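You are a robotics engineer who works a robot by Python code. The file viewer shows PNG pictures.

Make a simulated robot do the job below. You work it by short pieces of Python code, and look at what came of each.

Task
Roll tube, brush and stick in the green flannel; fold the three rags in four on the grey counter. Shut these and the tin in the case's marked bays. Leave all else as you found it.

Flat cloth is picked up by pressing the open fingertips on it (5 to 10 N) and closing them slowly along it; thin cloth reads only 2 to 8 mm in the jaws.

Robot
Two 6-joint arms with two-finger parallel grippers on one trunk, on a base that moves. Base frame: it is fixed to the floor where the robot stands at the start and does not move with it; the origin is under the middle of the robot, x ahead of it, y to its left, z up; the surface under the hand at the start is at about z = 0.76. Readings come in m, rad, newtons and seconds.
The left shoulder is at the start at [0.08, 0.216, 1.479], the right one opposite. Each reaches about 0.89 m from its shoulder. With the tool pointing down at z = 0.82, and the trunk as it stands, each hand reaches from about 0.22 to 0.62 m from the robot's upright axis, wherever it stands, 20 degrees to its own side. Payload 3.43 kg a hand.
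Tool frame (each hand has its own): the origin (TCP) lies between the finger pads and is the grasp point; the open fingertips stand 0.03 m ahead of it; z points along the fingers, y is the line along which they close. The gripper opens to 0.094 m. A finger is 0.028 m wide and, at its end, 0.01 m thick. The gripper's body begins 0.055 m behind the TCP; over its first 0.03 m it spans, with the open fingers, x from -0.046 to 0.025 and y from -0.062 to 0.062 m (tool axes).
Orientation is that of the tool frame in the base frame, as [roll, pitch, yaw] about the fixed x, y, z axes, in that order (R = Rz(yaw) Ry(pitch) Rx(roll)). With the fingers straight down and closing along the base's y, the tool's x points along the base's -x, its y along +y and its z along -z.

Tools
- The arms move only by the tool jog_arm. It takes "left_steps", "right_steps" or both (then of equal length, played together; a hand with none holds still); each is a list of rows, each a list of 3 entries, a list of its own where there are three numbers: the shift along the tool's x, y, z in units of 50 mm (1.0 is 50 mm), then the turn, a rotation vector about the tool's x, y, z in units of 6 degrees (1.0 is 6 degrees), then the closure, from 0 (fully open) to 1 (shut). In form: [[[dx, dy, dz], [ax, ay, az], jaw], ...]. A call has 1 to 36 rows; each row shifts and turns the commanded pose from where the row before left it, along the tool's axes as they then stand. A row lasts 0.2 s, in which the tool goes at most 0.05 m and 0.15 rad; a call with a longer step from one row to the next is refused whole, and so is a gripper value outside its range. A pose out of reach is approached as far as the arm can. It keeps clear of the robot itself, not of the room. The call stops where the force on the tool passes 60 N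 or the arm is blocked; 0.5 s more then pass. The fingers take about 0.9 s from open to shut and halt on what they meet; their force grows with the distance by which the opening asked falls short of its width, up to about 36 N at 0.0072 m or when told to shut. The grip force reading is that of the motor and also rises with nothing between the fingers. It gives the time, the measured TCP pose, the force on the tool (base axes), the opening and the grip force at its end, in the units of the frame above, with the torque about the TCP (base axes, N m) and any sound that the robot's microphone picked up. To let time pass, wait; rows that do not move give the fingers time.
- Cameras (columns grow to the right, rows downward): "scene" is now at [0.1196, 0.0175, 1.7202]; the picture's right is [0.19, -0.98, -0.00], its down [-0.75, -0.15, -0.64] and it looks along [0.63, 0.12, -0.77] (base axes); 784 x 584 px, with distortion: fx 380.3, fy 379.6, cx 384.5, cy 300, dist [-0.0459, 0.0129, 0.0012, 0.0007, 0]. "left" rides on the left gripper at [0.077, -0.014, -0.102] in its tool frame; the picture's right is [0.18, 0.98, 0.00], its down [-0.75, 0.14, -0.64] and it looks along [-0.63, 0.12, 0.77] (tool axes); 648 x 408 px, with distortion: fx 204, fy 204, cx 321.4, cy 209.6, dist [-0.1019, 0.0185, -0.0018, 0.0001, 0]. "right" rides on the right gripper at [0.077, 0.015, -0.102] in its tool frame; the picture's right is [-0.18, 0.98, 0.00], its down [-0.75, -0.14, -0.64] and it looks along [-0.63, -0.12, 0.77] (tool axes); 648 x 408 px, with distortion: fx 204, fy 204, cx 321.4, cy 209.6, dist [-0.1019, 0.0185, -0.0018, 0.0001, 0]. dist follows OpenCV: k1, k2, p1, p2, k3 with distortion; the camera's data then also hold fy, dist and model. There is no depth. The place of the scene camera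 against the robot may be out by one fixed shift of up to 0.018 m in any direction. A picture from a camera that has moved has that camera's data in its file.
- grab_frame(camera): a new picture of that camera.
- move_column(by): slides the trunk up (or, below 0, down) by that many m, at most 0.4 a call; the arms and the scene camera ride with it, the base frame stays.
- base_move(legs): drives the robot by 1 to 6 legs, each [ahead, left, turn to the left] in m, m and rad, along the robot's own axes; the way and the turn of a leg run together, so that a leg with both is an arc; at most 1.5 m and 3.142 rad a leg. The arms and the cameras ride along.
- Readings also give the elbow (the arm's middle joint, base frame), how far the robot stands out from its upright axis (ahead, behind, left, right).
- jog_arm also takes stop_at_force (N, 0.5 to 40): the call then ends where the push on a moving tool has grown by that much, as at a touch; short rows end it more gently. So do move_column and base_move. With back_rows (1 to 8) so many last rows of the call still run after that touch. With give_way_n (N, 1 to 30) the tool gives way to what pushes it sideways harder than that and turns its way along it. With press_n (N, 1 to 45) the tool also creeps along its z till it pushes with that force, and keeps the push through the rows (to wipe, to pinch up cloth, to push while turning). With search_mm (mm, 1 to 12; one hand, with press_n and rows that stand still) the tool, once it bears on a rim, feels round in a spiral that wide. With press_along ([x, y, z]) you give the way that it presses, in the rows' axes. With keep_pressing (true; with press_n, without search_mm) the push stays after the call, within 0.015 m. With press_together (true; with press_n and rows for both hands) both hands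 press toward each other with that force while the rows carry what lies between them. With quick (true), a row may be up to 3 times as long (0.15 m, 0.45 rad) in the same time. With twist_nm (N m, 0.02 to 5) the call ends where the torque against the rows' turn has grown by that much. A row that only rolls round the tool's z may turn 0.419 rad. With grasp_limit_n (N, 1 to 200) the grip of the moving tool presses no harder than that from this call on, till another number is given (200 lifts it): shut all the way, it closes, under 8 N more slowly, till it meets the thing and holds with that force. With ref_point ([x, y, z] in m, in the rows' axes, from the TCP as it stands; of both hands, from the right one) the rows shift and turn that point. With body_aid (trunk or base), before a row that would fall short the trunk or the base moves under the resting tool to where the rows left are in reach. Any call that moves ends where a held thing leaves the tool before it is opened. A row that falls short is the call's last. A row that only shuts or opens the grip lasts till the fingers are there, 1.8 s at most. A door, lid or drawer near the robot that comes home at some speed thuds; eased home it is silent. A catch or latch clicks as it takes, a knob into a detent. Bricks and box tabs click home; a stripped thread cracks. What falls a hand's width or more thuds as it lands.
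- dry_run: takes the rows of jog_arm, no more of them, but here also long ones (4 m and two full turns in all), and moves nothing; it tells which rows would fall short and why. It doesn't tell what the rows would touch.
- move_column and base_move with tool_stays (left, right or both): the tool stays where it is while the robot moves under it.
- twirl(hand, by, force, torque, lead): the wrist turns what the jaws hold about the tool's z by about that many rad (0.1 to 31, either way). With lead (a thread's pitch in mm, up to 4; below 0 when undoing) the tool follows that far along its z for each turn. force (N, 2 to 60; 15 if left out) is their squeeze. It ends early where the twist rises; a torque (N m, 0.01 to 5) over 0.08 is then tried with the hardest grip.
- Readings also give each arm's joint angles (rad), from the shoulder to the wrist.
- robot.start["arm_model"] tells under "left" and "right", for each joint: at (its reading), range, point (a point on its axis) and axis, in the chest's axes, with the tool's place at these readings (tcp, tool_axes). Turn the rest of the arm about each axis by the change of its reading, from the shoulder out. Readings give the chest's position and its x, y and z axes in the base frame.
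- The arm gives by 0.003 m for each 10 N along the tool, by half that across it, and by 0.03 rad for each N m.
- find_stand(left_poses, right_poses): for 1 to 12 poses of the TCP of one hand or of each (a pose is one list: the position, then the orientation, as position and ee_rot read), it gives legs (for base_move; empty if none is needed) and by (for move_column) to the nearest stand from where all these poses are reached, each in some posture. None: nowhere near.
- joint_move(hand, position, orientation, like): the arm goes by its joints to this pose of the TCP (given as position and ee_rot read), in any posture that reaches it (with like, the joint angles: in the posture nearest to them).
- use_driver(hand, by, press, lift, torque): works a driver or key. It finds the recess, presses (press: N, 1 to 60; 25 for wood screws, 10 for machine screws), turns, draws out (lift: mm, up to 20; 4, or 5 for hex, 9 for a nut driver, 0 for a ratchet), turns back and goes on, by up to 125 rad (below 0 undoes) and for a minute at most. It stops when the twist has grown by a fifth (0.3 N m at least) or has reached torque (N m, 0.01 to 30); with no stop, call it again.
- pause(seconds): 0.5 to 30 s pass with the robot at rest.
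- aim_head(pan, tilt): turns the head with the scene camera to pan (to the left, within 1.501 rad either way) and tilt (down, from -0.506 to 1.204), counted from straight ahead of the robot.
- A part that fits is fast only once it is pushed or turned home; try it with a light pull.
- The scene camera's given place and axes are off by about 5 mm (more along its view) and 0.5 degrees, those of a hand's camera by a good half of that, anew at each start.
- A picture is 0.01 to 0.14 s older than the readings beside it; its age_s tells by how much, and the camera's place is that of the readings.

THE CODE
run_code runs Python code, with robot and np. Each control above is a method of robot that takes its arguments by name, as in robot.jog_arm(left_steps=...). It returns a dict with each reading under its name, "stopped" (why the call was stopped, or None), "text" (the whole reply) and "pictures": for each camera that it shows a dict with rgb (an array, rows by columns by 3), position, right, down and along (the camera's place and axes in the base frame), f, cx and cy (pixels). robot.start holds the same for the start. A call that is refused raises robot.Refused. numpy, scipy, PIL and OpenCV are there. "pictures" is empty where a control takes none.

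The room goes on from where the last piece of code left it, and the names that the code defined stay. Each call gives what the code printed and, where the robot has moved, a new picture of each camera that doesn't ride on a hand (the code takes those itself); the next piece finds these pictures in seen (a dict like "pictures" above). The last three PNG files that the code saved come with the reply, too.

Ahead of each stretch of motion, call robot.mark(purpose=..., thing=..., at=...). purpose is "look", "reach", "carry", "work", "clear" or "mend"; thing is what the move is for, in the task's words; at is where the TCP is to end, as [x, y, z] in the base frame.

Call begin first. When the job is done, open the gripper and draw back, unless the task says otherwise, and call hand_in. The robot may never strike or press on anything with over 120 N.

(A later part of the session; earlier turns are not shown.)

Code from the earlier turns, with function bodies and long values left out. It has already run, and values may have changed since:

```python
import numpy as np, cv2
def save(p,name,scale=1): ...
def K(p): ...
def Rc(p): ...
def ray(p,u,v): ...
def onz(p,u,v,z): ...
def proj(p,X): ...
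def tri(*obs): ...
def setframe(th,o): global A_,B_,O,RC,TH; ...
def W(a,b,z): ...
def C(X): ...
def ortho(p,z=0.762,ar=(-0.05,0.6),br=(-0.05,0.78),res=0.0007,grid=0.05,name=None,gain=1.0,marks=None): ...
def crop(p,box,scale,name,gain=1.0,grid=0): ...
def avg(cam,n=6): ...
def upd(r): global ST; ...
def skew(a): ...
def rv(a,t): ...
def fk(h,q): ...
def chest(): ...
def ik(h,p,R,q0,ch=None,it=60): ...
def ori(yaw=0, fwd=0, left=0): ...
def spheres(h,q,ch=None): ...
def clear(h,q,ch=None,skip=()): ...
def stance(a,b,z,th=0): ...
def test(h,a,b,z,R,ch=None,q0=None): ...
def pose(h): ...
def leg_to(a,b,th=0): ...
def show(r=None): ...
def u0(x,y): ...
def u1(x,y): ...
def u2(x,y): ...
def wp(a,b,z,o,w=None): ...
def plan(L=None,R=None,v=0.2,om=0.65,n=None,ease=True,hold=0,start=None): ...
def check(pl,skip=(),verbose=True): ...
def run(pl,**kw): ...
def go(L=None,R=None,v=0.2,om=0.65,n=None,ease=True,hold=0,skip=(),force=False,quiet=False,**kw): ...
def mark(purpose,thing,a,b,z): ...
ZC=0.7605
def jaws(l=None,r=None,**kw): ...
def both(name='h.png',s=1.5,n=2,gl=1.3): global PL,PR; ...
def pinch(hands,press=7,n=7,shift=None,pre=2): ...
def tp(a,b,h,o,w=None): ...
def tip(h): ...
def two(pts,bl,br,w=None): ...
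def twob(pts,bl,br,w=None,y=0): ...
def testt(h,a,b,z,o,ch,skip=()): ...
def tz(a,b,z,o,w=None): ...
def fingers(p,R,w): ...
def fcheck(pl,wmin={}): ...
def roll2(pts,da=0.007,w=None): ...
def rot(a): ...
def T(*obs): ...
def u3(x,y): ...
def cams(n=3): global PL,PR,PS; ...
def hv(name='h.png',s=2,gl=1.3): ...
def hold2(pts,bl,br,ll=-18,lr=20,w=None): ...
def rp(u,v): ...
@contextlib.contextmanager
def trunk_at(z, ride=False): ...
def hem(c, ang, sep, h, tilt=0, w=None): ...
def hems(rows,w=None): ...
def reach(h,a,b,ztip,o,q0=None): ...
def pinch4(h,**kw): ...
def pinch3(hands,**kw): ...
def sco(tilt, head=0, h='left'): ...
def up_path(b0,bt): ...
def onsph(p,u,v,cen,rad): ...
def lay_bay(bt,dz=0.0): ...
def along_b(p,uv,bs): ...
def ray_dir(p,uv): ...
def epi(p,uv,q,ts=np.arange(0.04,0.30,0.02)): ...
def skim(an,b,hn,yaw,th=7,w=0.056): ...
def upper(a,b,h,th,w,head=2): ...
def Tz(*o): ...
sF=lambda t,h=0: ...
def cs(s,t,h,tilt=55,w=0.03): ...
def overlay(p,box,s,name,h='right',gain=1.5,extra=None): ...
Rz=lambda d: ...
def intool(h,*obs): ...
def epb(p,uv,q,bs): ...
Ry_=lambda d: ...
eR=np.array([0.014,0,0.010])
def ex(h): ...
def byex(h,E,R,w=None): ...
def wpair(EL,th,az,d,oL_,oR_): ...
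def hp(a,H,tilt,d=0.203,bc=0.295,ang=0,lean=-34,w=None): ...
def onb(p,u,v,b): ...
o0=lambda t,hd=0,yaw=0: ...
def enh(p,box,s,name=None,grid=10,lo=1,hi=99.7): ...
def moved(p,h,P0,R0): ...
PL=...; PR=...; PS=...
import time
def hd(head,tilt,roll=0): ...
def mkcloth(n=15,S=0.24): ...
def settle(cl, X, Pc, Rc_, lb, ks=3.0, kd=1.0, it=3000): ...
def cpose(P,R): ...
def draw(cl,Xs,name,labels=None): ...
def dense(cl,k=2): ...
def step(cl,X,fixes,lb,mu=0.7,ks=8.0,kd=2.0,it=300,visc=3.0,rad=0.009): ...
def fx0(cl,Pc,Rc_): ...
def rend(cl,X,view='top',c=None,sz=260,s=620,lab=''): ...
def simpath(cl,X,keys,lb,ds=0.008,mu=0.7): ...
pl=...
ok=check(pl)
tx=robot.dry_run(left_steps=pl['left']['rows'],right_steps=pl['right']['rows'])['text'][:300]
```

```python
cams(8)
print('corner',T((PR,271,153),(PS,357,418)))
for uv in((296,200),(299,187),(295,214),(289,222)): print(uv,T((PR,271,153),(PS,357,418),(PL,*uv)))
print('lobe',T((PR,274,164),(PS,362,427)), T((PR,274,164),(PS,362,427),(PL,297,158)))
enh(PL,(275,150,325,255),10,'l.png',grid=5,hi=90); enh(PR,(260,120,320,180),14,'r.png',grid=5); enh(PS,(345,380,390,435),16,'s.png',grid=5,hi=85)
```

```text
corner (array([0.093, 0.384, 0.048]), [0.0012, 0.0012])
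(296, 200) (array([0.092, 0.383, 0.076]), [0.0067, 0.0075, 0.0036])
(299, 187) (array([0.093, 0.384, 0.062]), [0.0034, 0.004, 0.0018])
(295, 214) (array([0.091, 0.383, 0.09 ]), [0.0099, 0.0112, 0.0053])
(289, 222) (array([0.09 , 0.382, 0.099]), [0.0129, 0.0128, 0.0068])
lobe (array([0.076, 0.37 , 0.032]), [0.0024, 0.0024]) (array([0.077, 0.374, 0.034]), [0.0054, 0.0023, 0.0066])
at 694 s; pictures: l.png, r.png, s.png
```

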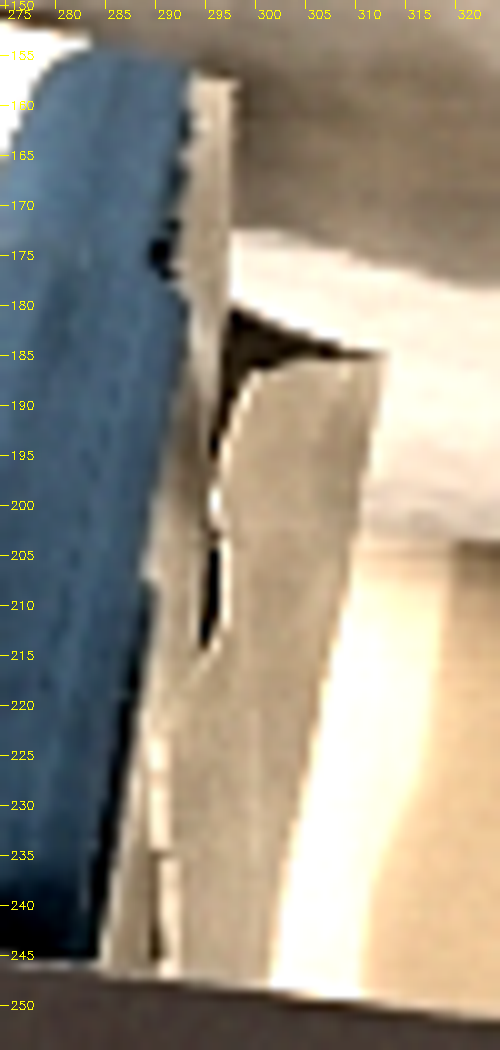

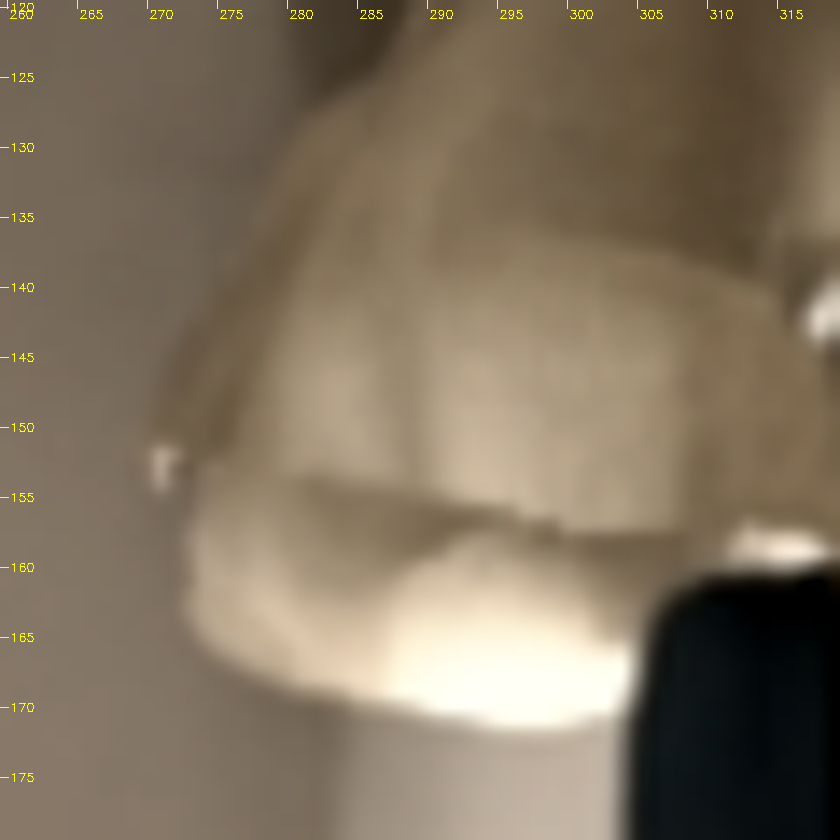

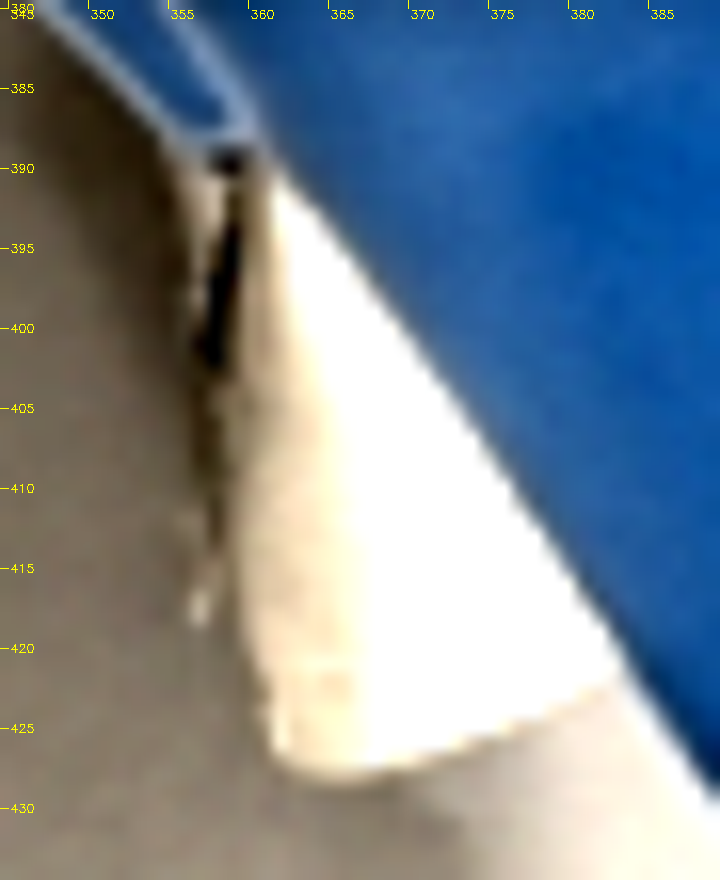

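```python
mark('reach','white rag',0.075,0.41,ZC+0.05)
pl=plan(L=[tp(0.06,0.42,0.048,hd(-3,47),0.04),tp(0.097,0.414,0.033,hd(4,56),0.04)],v=0.08,om=0.35,hold=1)
ok=check(pl); tx=robot.dry_run(left_steps=pl['left']['rows'])['text'][:300]; print(ok,tx)
if ok and 'every row' in tx:
    run(pl); show(); cams(4)
    enh(PL,(220,100,400,260),5,'l.png'); enh(PR,(220,110,330,200),8,'r.png'); enh(PS,(310,370,400,470),9,'s.png',hi=95)
```

```text
left rows 9 ikerr 0.0000@2 clear (0.042, 'upper-lwall', 0) dq 0.20 qend [-0.72 -0.2   1.15 -1.38 -0.64  1.85]
arm-arm (0.146, 'body', 'body', 0)
True every row is in reach
t=695.7 stopped=None
 left C=[0.0724 0.4116 0.8113] w=0.0387 gf=0.0 F=[-3.8  0.3  3.2]
 right C=[0.1236 0.3518 1.0422] w=0.0018 gf=36.4 F=[ 0.1 -0.1 -1.3]
 chest [-0.327  0.316  1.503]
 left joints allow a turn about the tool's z of: [4.887, -1.047]
at 696 s; pictures: scene, l.png, r.png, s.png
```

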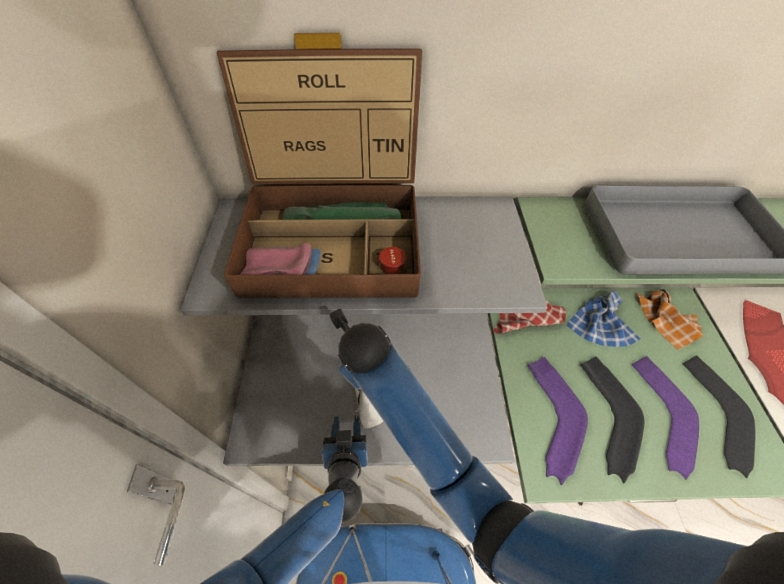

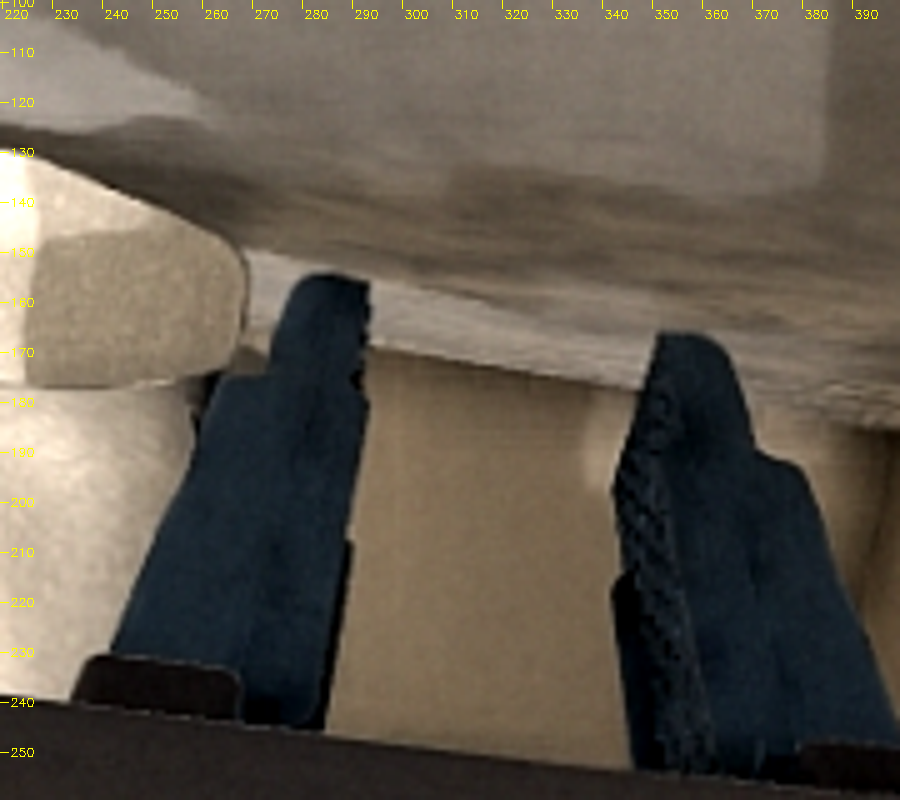

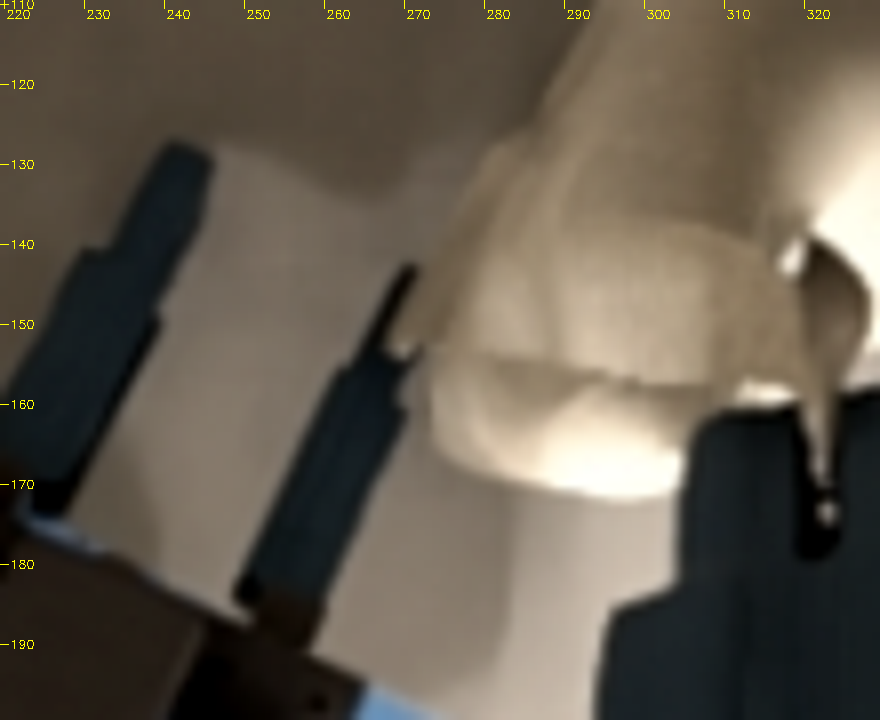

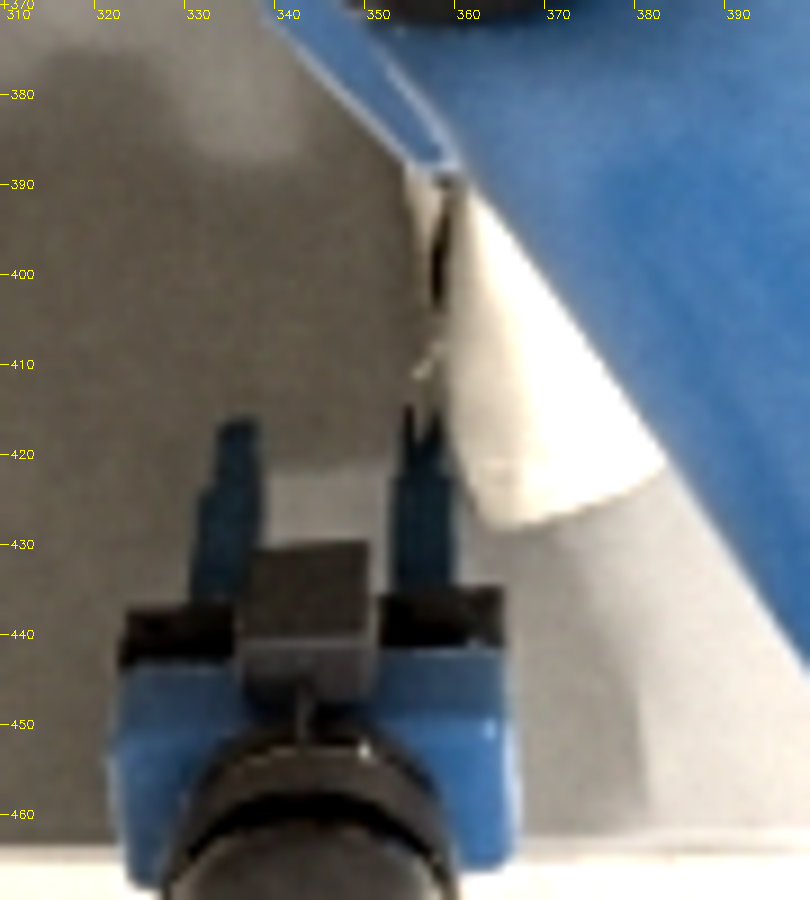

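```python
go(L=[tp(0.098,0.392,0.031,hd(4,56),0.04)],v=0.05,hold=1,quiet=True); cams(4)
enh(PL,(220,100,400,260),5,'l.png'); enh(PR,(220,110,330,200),8,'r.png'); enh(PS,(310,370,400,470),9,'s.png',hi=95)
```

```text
at 697 s; pictures: scene, l.png, r.png, s.png
```

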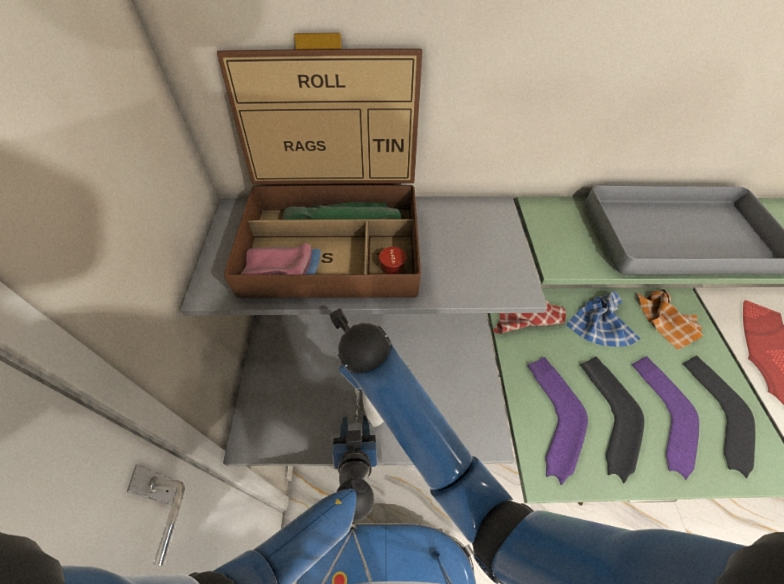

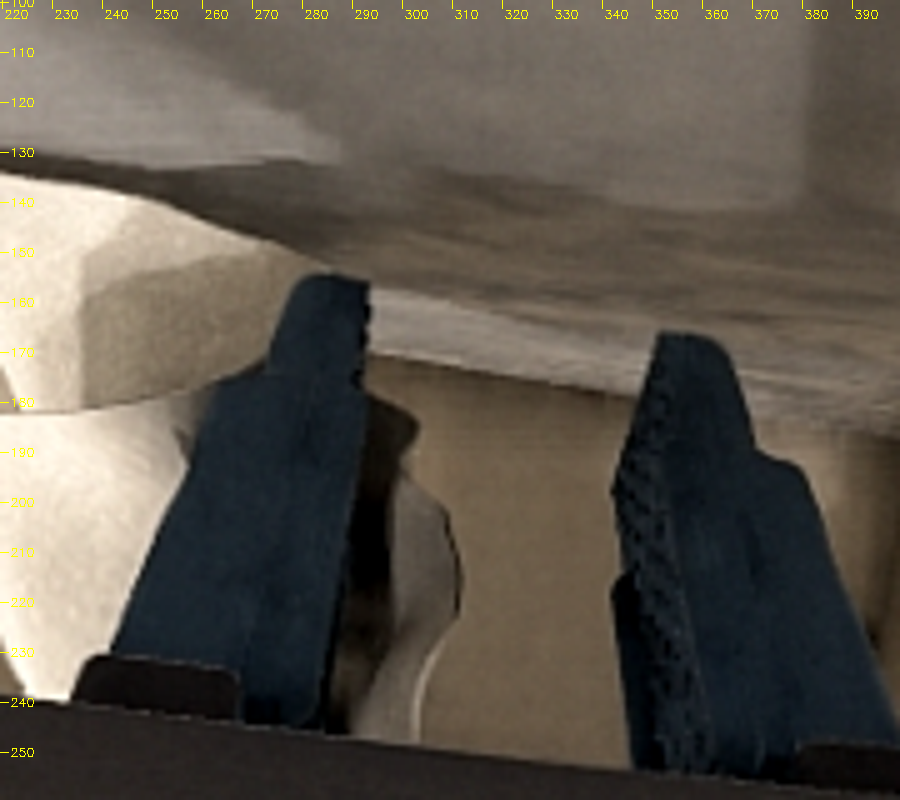

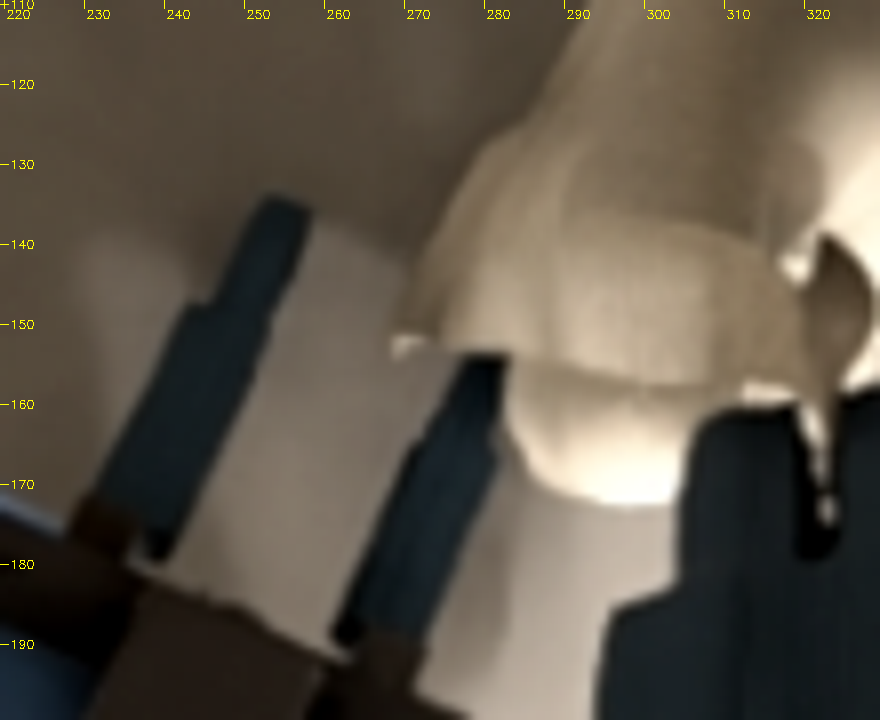

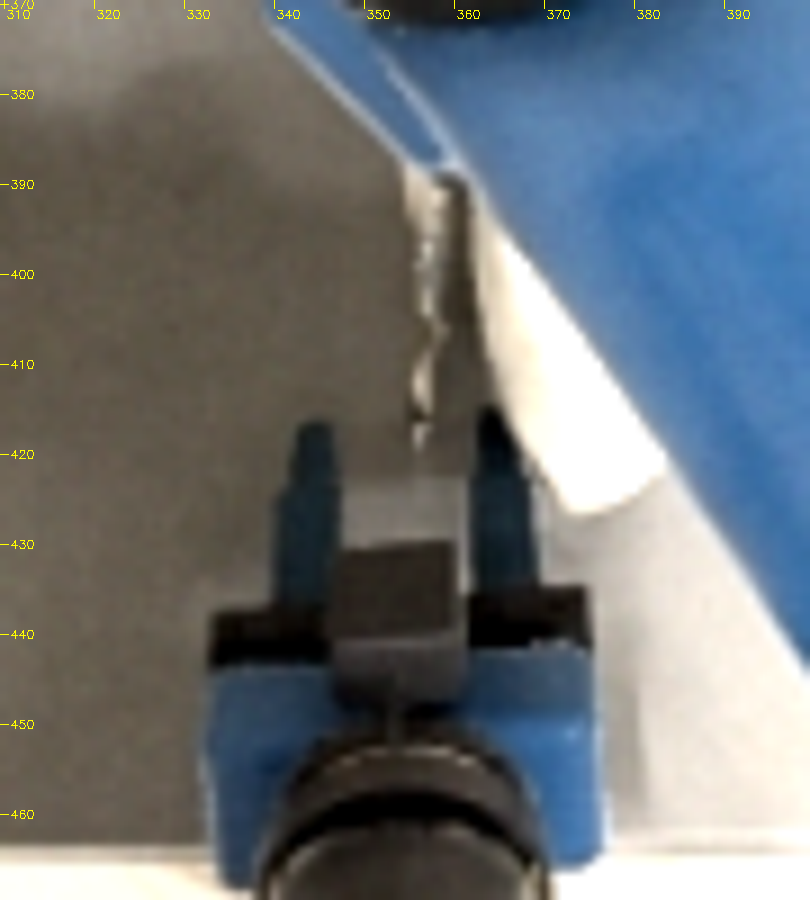

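```python
for uv in((309,202),(311,215),(300,195)): print(uv,intool('left',(PL,*uv),(PR,269,153.5),(PS,356,418)))
print('hem',intool('left',(PL,311,220),(PS,356.5,410)))
print('hem2',intool('left',(PL,303,240),(PS,358,406)))
enh(PL,(280,170,330,255),11,'l.png',grid=5,hi=99)
```

```text
(309, 202) (array([-0.0127, -0.0062,  0.0134]), array([0.092, 0.386, 0.05 ]), [0.0007, 0.0008, 0.0014])
(311, 215) (array([-0.0189, -0.0053,  0.0083]), array([0.091, 0.386, 0.058]), [0.0014, 0.0021, 0.0015])
(300, 195) (array([-0.0099, -0.0084,  0.0155]), array([0.093, 0.383, 0.047]), [0.0054, 0.002, 0.004])
hem (array([-0.0333, -0.0049,  0.0177]), array([0.107, 0.388, 0.065]), [0.0025, 0.0025])
hem2 (array([-0.05  , -0.0092,  0.0105]), array([0.111, 0.384, 0.083]), [0.003, 0.003])
at 697 s; pictures: l.png
```

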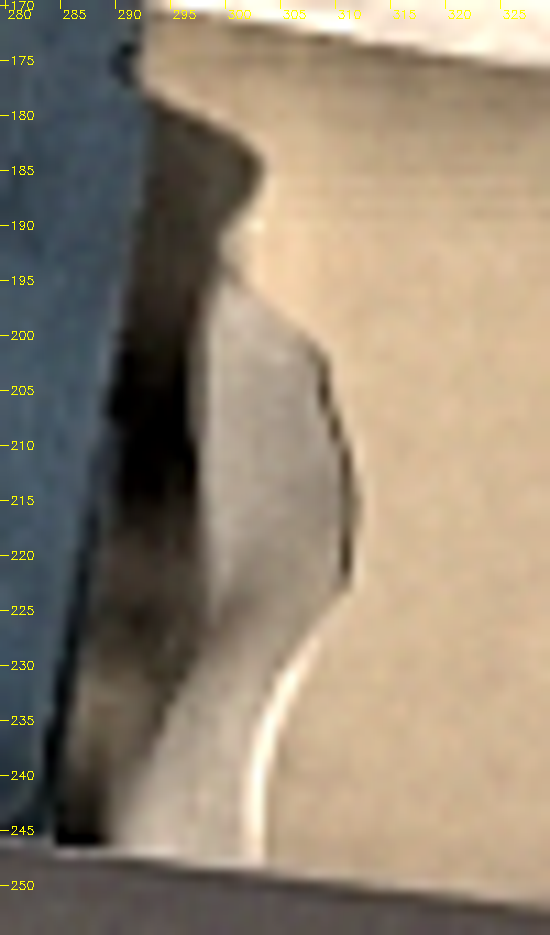

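```python
P,R=pose('left')
go(L=[(P+R@[-0.021,-0.004,0.0],R,0.03)],v=0.05,hold=1,quiet=True); cams(5)
overlay(PL,(260,120,380,255),7,'l.png',h='left',gain=2.0); enh(PR,(230,110,330,200),8,'r.png'); enh(PS,(330,380,390,450),12,'s.png',hi=95)
```

```text
at 699 s; pictures: scene, l.png, r.png, s.png
```

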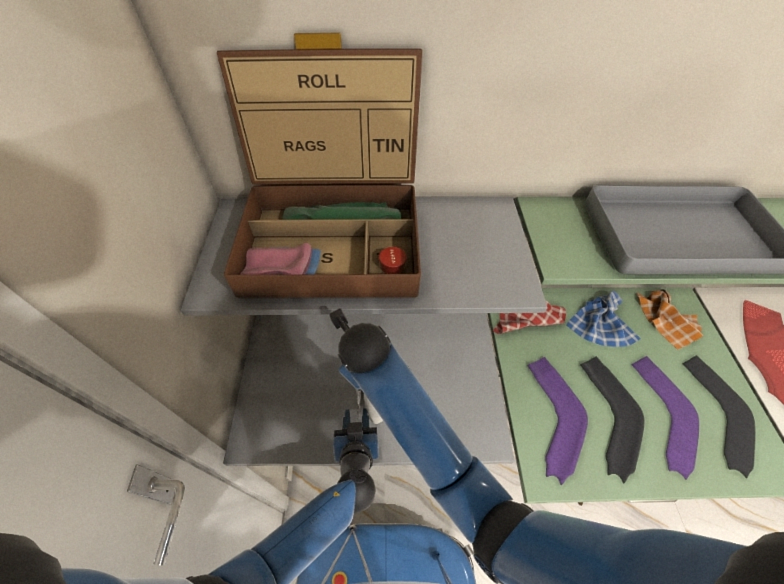

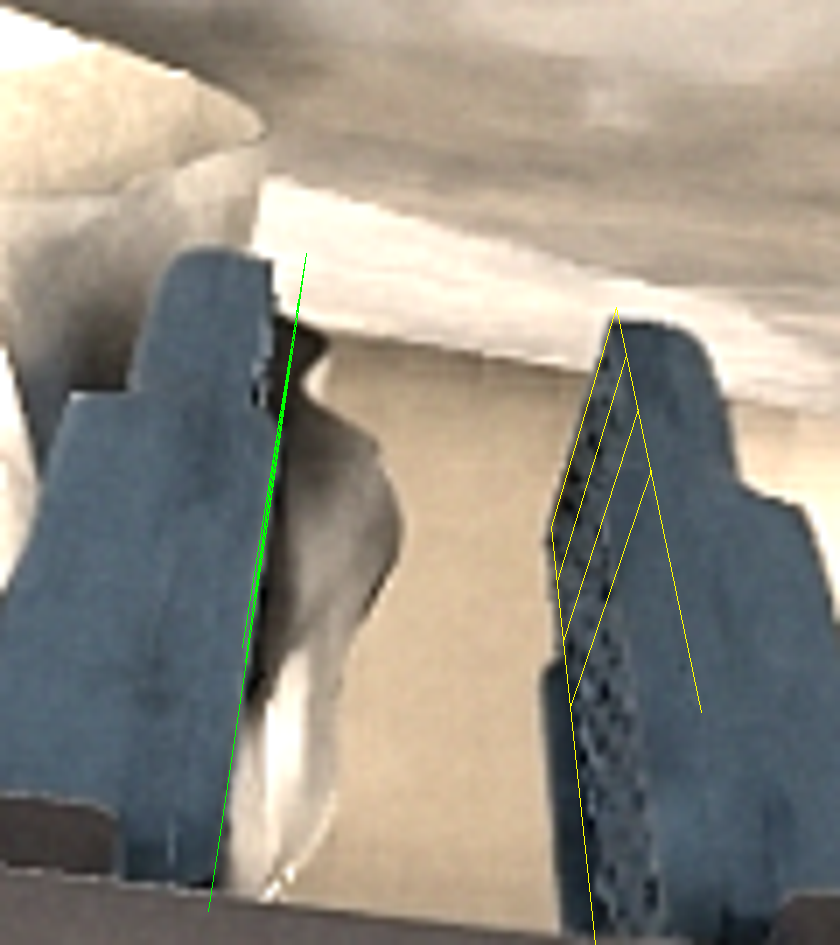

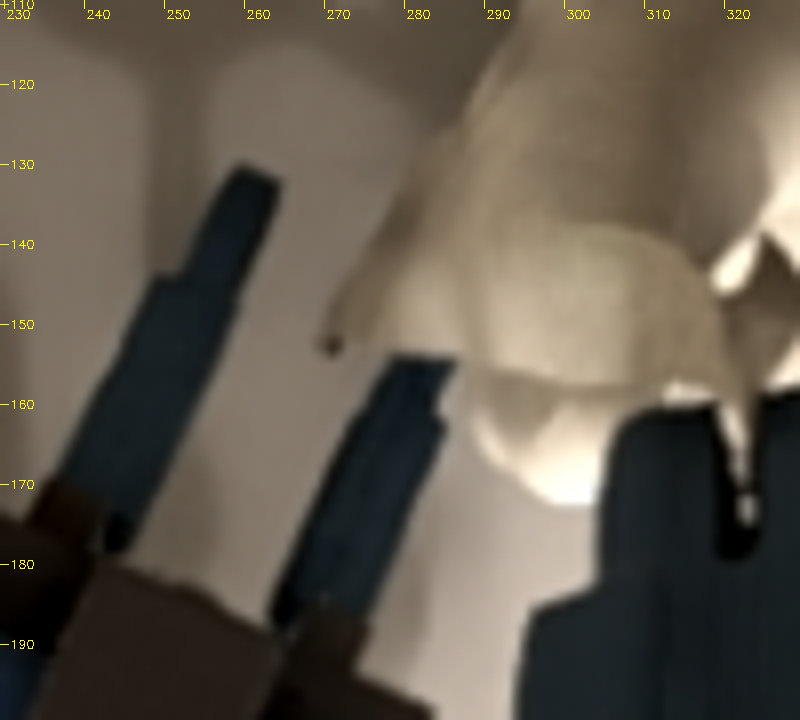

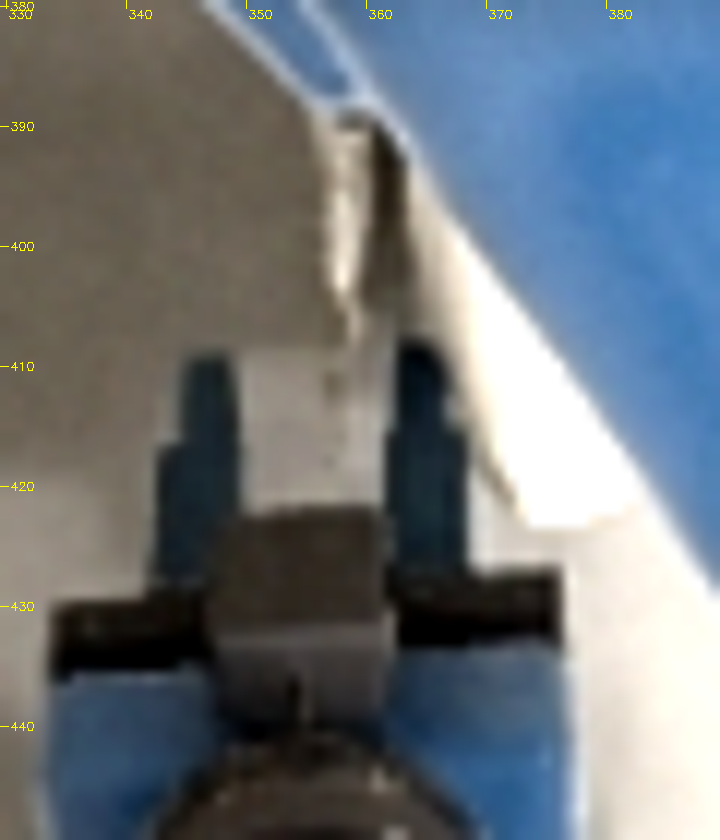

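```python
q=intool('left',(PL,313.5,183.5),(PR,270,154),(PS,357.5,418)); print(q)
if 0.004<q[0][2]<0.019 and -0.004<q[0][0]<0.016:
    mark('work','white rag',*C(pose('left')[0]))
    jaws(l=0.0); show(); cams(4)
    overlay(PL,(260,120,380,255),7,'l.png',h='left',gain=2.0); enh(PR,(230,110,330,200),8,'r.png')
```

```text
(array([ 0.0051, -0.0058,  0.0112]), array([0.092, 0.383, 0.054]), [0.0008, 0.0007, 0.0008])
t=699.3 stopped=None
 left C=[0.0852 0.3882 0.8245] w=0.0017 gf=36.0 F=[-2.6  0.1  1.4]
 right C=[0.1234 0.3518 1.0422] w=0.0018 gf=36.1 F=[ 0.1 -0.1 -1.3]
 chest [-0.327  0.316  1.503]
 left joints allow a turn about the tool's z of: [4.712, -1.222]
at 700 s; pictures: scene, l.png, r.png
```

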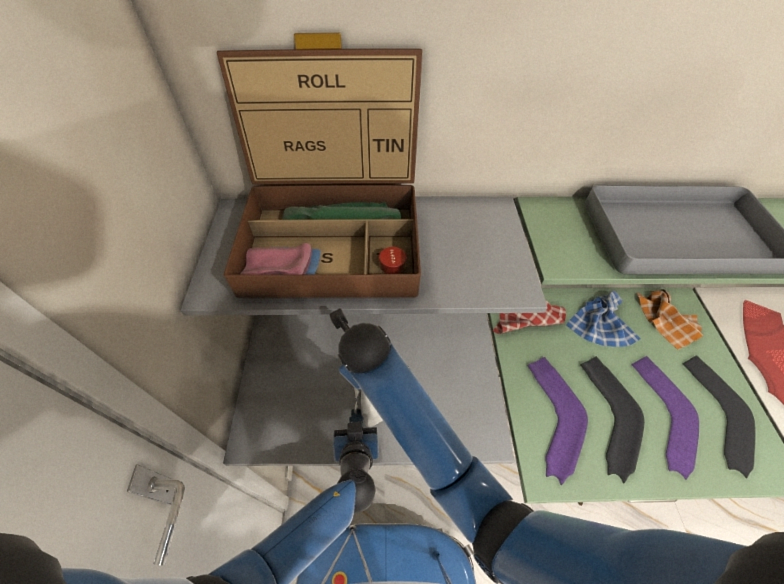

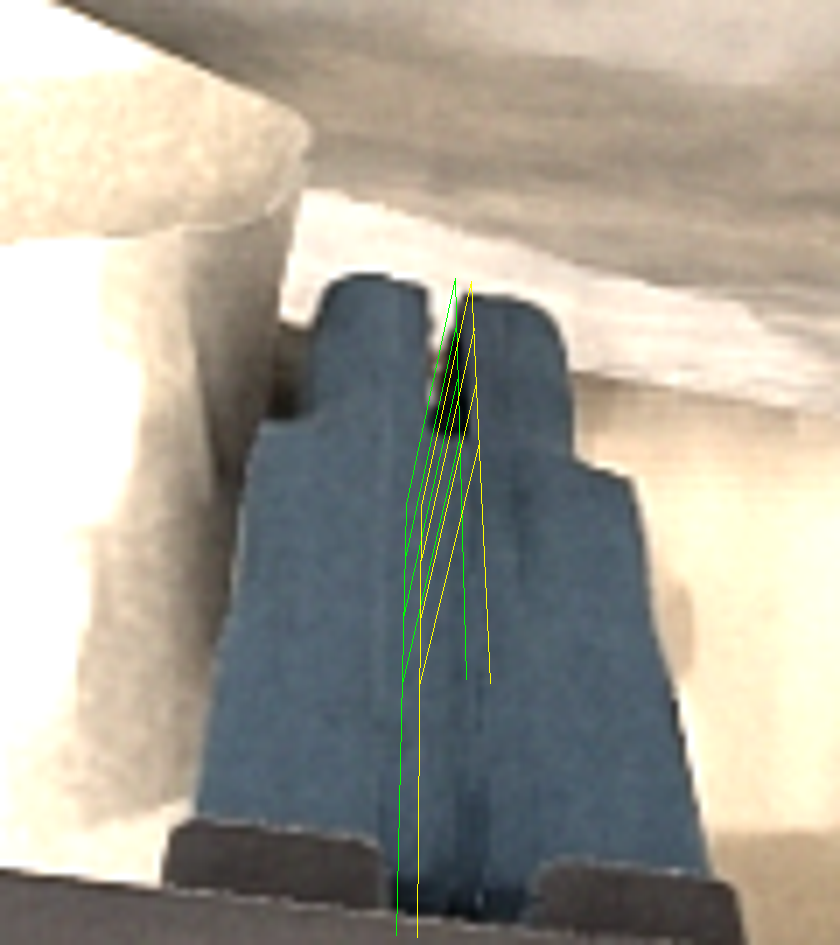

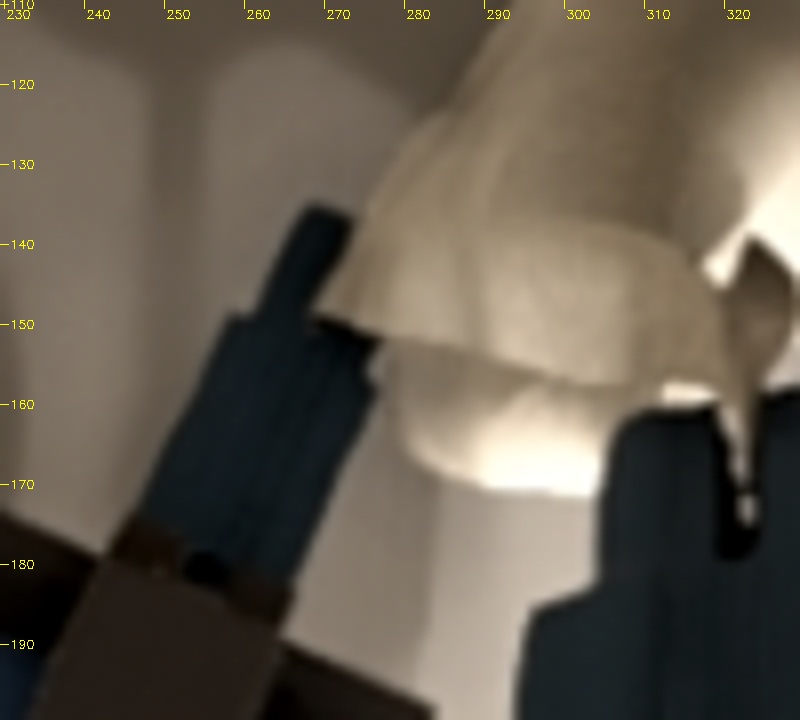

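```python
P,R=pose('left'); o,d=ray(PR,268.5,149); t=((P-o)@R[:,1])/(d@R[:,1]); print('exit',R.T@(o+d*t-P))
eL=np.array([-0.014,0,0.010]); print(ex('left'),ex('right'),np.linalg.norm(ex('left')-ex('right')))
Lf,Rf=hp(0.055,0.272,12,d=0.195,lean=-4)
Ls=[byex('left',[0.098,0.402,0.095],hd(-8,44)),byex('left',[0.088,0.425,0.15],hd(-35,28)),byex('left',[0.07,0.418,0.225],Rz(-68)@ori(0,12,5)),Lf]
Rs=[byex('right',[0.125,0.335,0.277],ori(-126,17,1)),byex('right',[0.105,0.285,0.28],ori(-114,16,2)),byex('right',[0.075,0.228,0.277],ori(-99,14,3)),Rf]
pl=plan(L=Ls,R=Rs,v=0.12,om=0.55,hold=2); print(check(pl),robot.dry_run(left_steps=pl['left']['rows'],right_steps=pl['right']['rows'])['text'][:300])
print([round(np.linalg.norm(a+b@eL-c-e@eR),3) for a,b,c,e in zip(pl['left']['P'],pl['left']['R'],pl['right']['P'],pl['right']['R'])])
```

```text
exit [8.54673482e-03 7.02156698e-19 2.00874569e-02]
[0.1013027  0.38933651 0.06996005] [0.13567975 0.36198881 0.27516684] 0.20985591716080573
left rows 20 ikerr 0.0001@18 clear (0.05, 'cam-counter', 0) dq 0.44 qend [-0.41 -0.16  2.17 -0.02 -1.79 -1.16]
right rows 20 ikerr 0.0001@1 clear (0.032, 'cam-shelf', 0) dq 0.07 qend [-0.25 -0.2   2.21  0.01 -1.79  1.84]
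arm-arm (0.088, 'body', 'cam', 18)
True every row is in reach
[np.float64(0.21), np.float64(0.206), np.float64(0.201), np.float64(0.196), np.float64(0.193), np.float64(0.192), np.float64(0.192), np.float64(0.193), np.float64(0.192), np.float64(0.19), np.float64(0.189), np.float64(0.19), np.float64(0.192), np.float64(0.195), np.float64(0.198), np.float64(0.199), np.float64(0.197), np.float64(0.196), np.float64(0.195)]
at 700 s; pictures: scene
```

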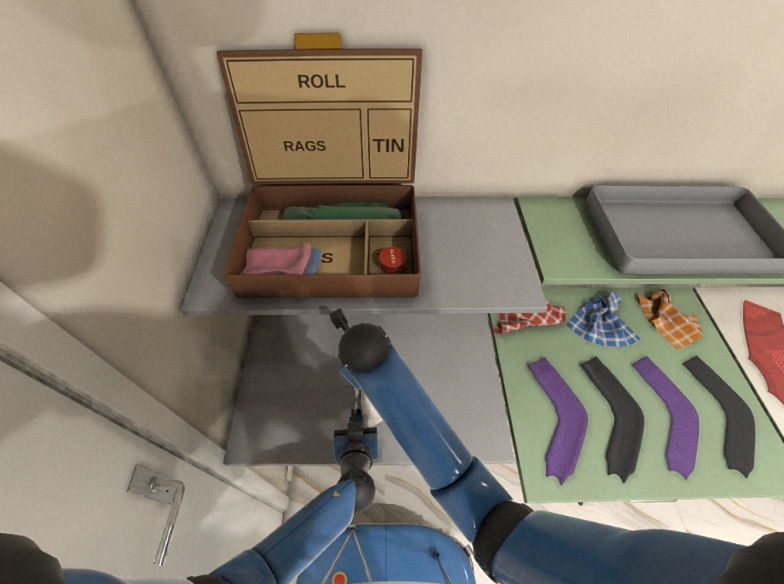

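```python
mark('carry','white rag',0.055,0.40,ZC+0.28)
run(pl); show(); time.sleep(1.5); cams(4)
hv('h.png',2,1.0); enh(PS,(280,340,500,500),5,'s.png')
```

```text
t=703.8 stopped=None
 left C=[0.0522 0.4072 1.0412] w=0.0017 gf=36.0 F=[0.2 1.8 0.3]
 right C=[0.0532 0.1828 1.0416] w=0.0018 gf=36.0 F=[-0.3  0.1 -2.3]
 chest [-0.328  0.316  1.503]
 left joints allow a turn about the tool's z of: [1.745, -4.014]
 right joints allow a turn about the tool's z of: [1.047, -4.712]
at 704 s; pictures: scene, h.png, s.png
```

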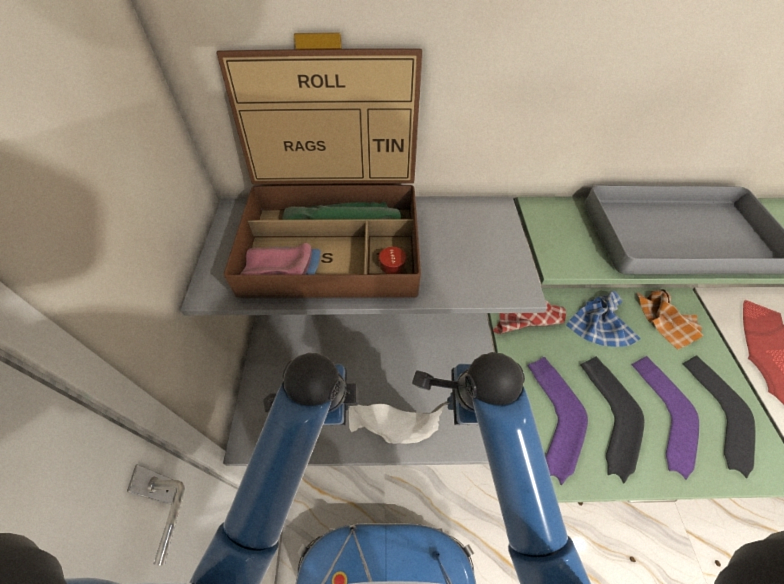

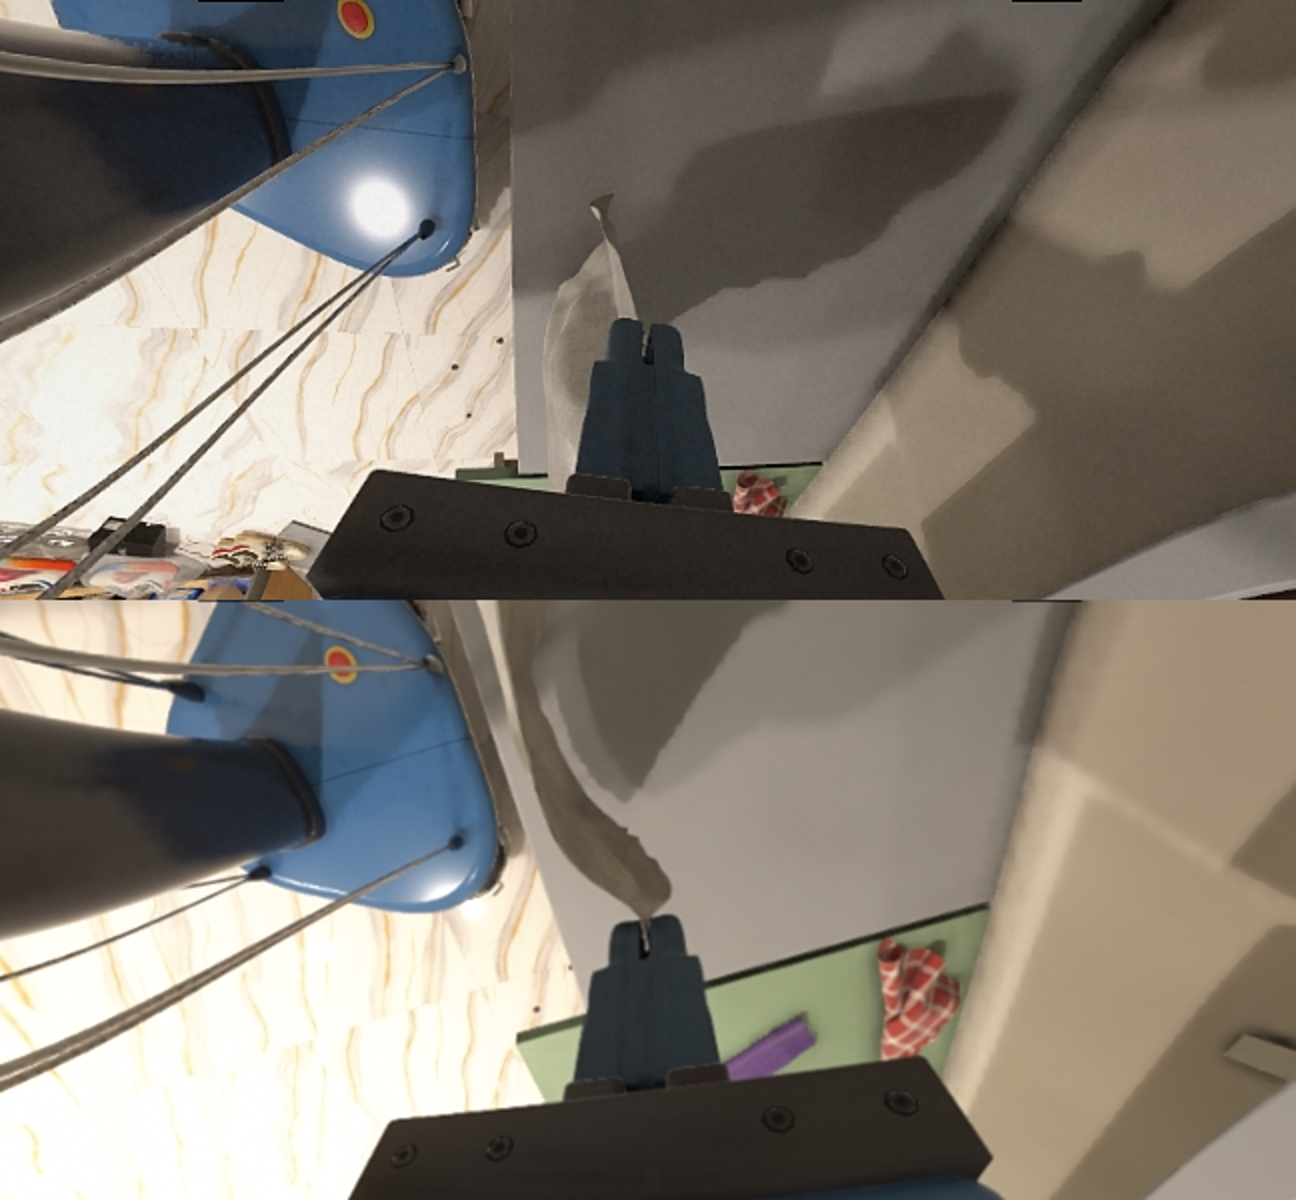

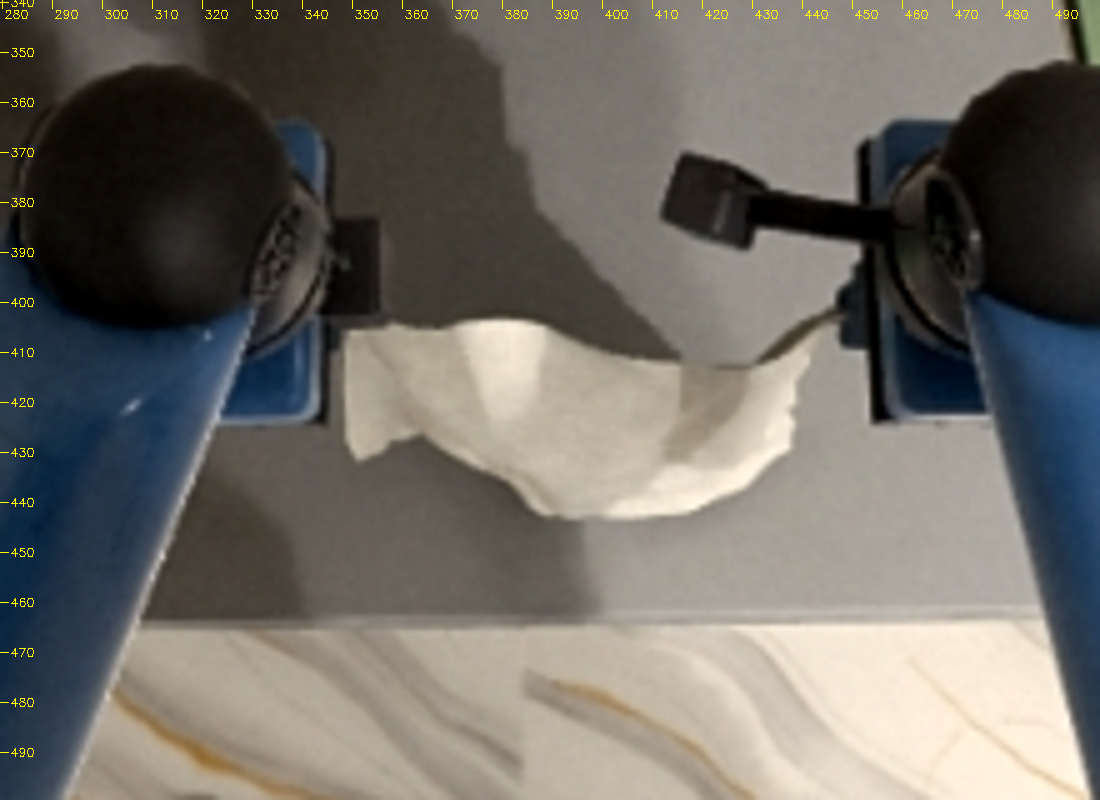

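```python
enh(PL,(265,85,335,165),10,'l.png',grid=5); enh(PR,(235,0,345,170),6,'r.png')
print(T((PL,306,97),(PS,351,431)))
print(T((PR,314,114),(PS,438,421)),T((PR,326,130),(PS,441,412)))
hem=[(348,406),(357,404),(367,405),(376,403),(386,404),(397,408),(412,412),(430,413),(440,406),(448,402)]
H=np.array([C(onz(PS,u,v,ZC+0.268))[:2] for u,v in hem]); print(H.round(3),np.linalg.norm(np.diff(H,axis=0),axis=1).sum(),np.linalg.norm(H[0]-H[-1]))
```

```text
(array([0.074, 0.399, 0.023]), [0.0058, 0.0058])
(array([0.095, 0.184, 0.017]), [0.0028, 0.0028]) (array([0.093, 0.181, 0.099]), [0.0042, 0.0042])
[[0.044 0.387]
 [0.048 0.37 ]
 [0.046 0.35 ]
 [0.05  0.333]
 [0.048 0.314]
 [0.04  0.293]
 [0.033 0.265]
 [0.031 0.231]
 [0.044 0.211]
 [0.052 0.194]] 0.20203078117329426 0.19248645860304173
at 704 s; pictures: l.png, r.png
```

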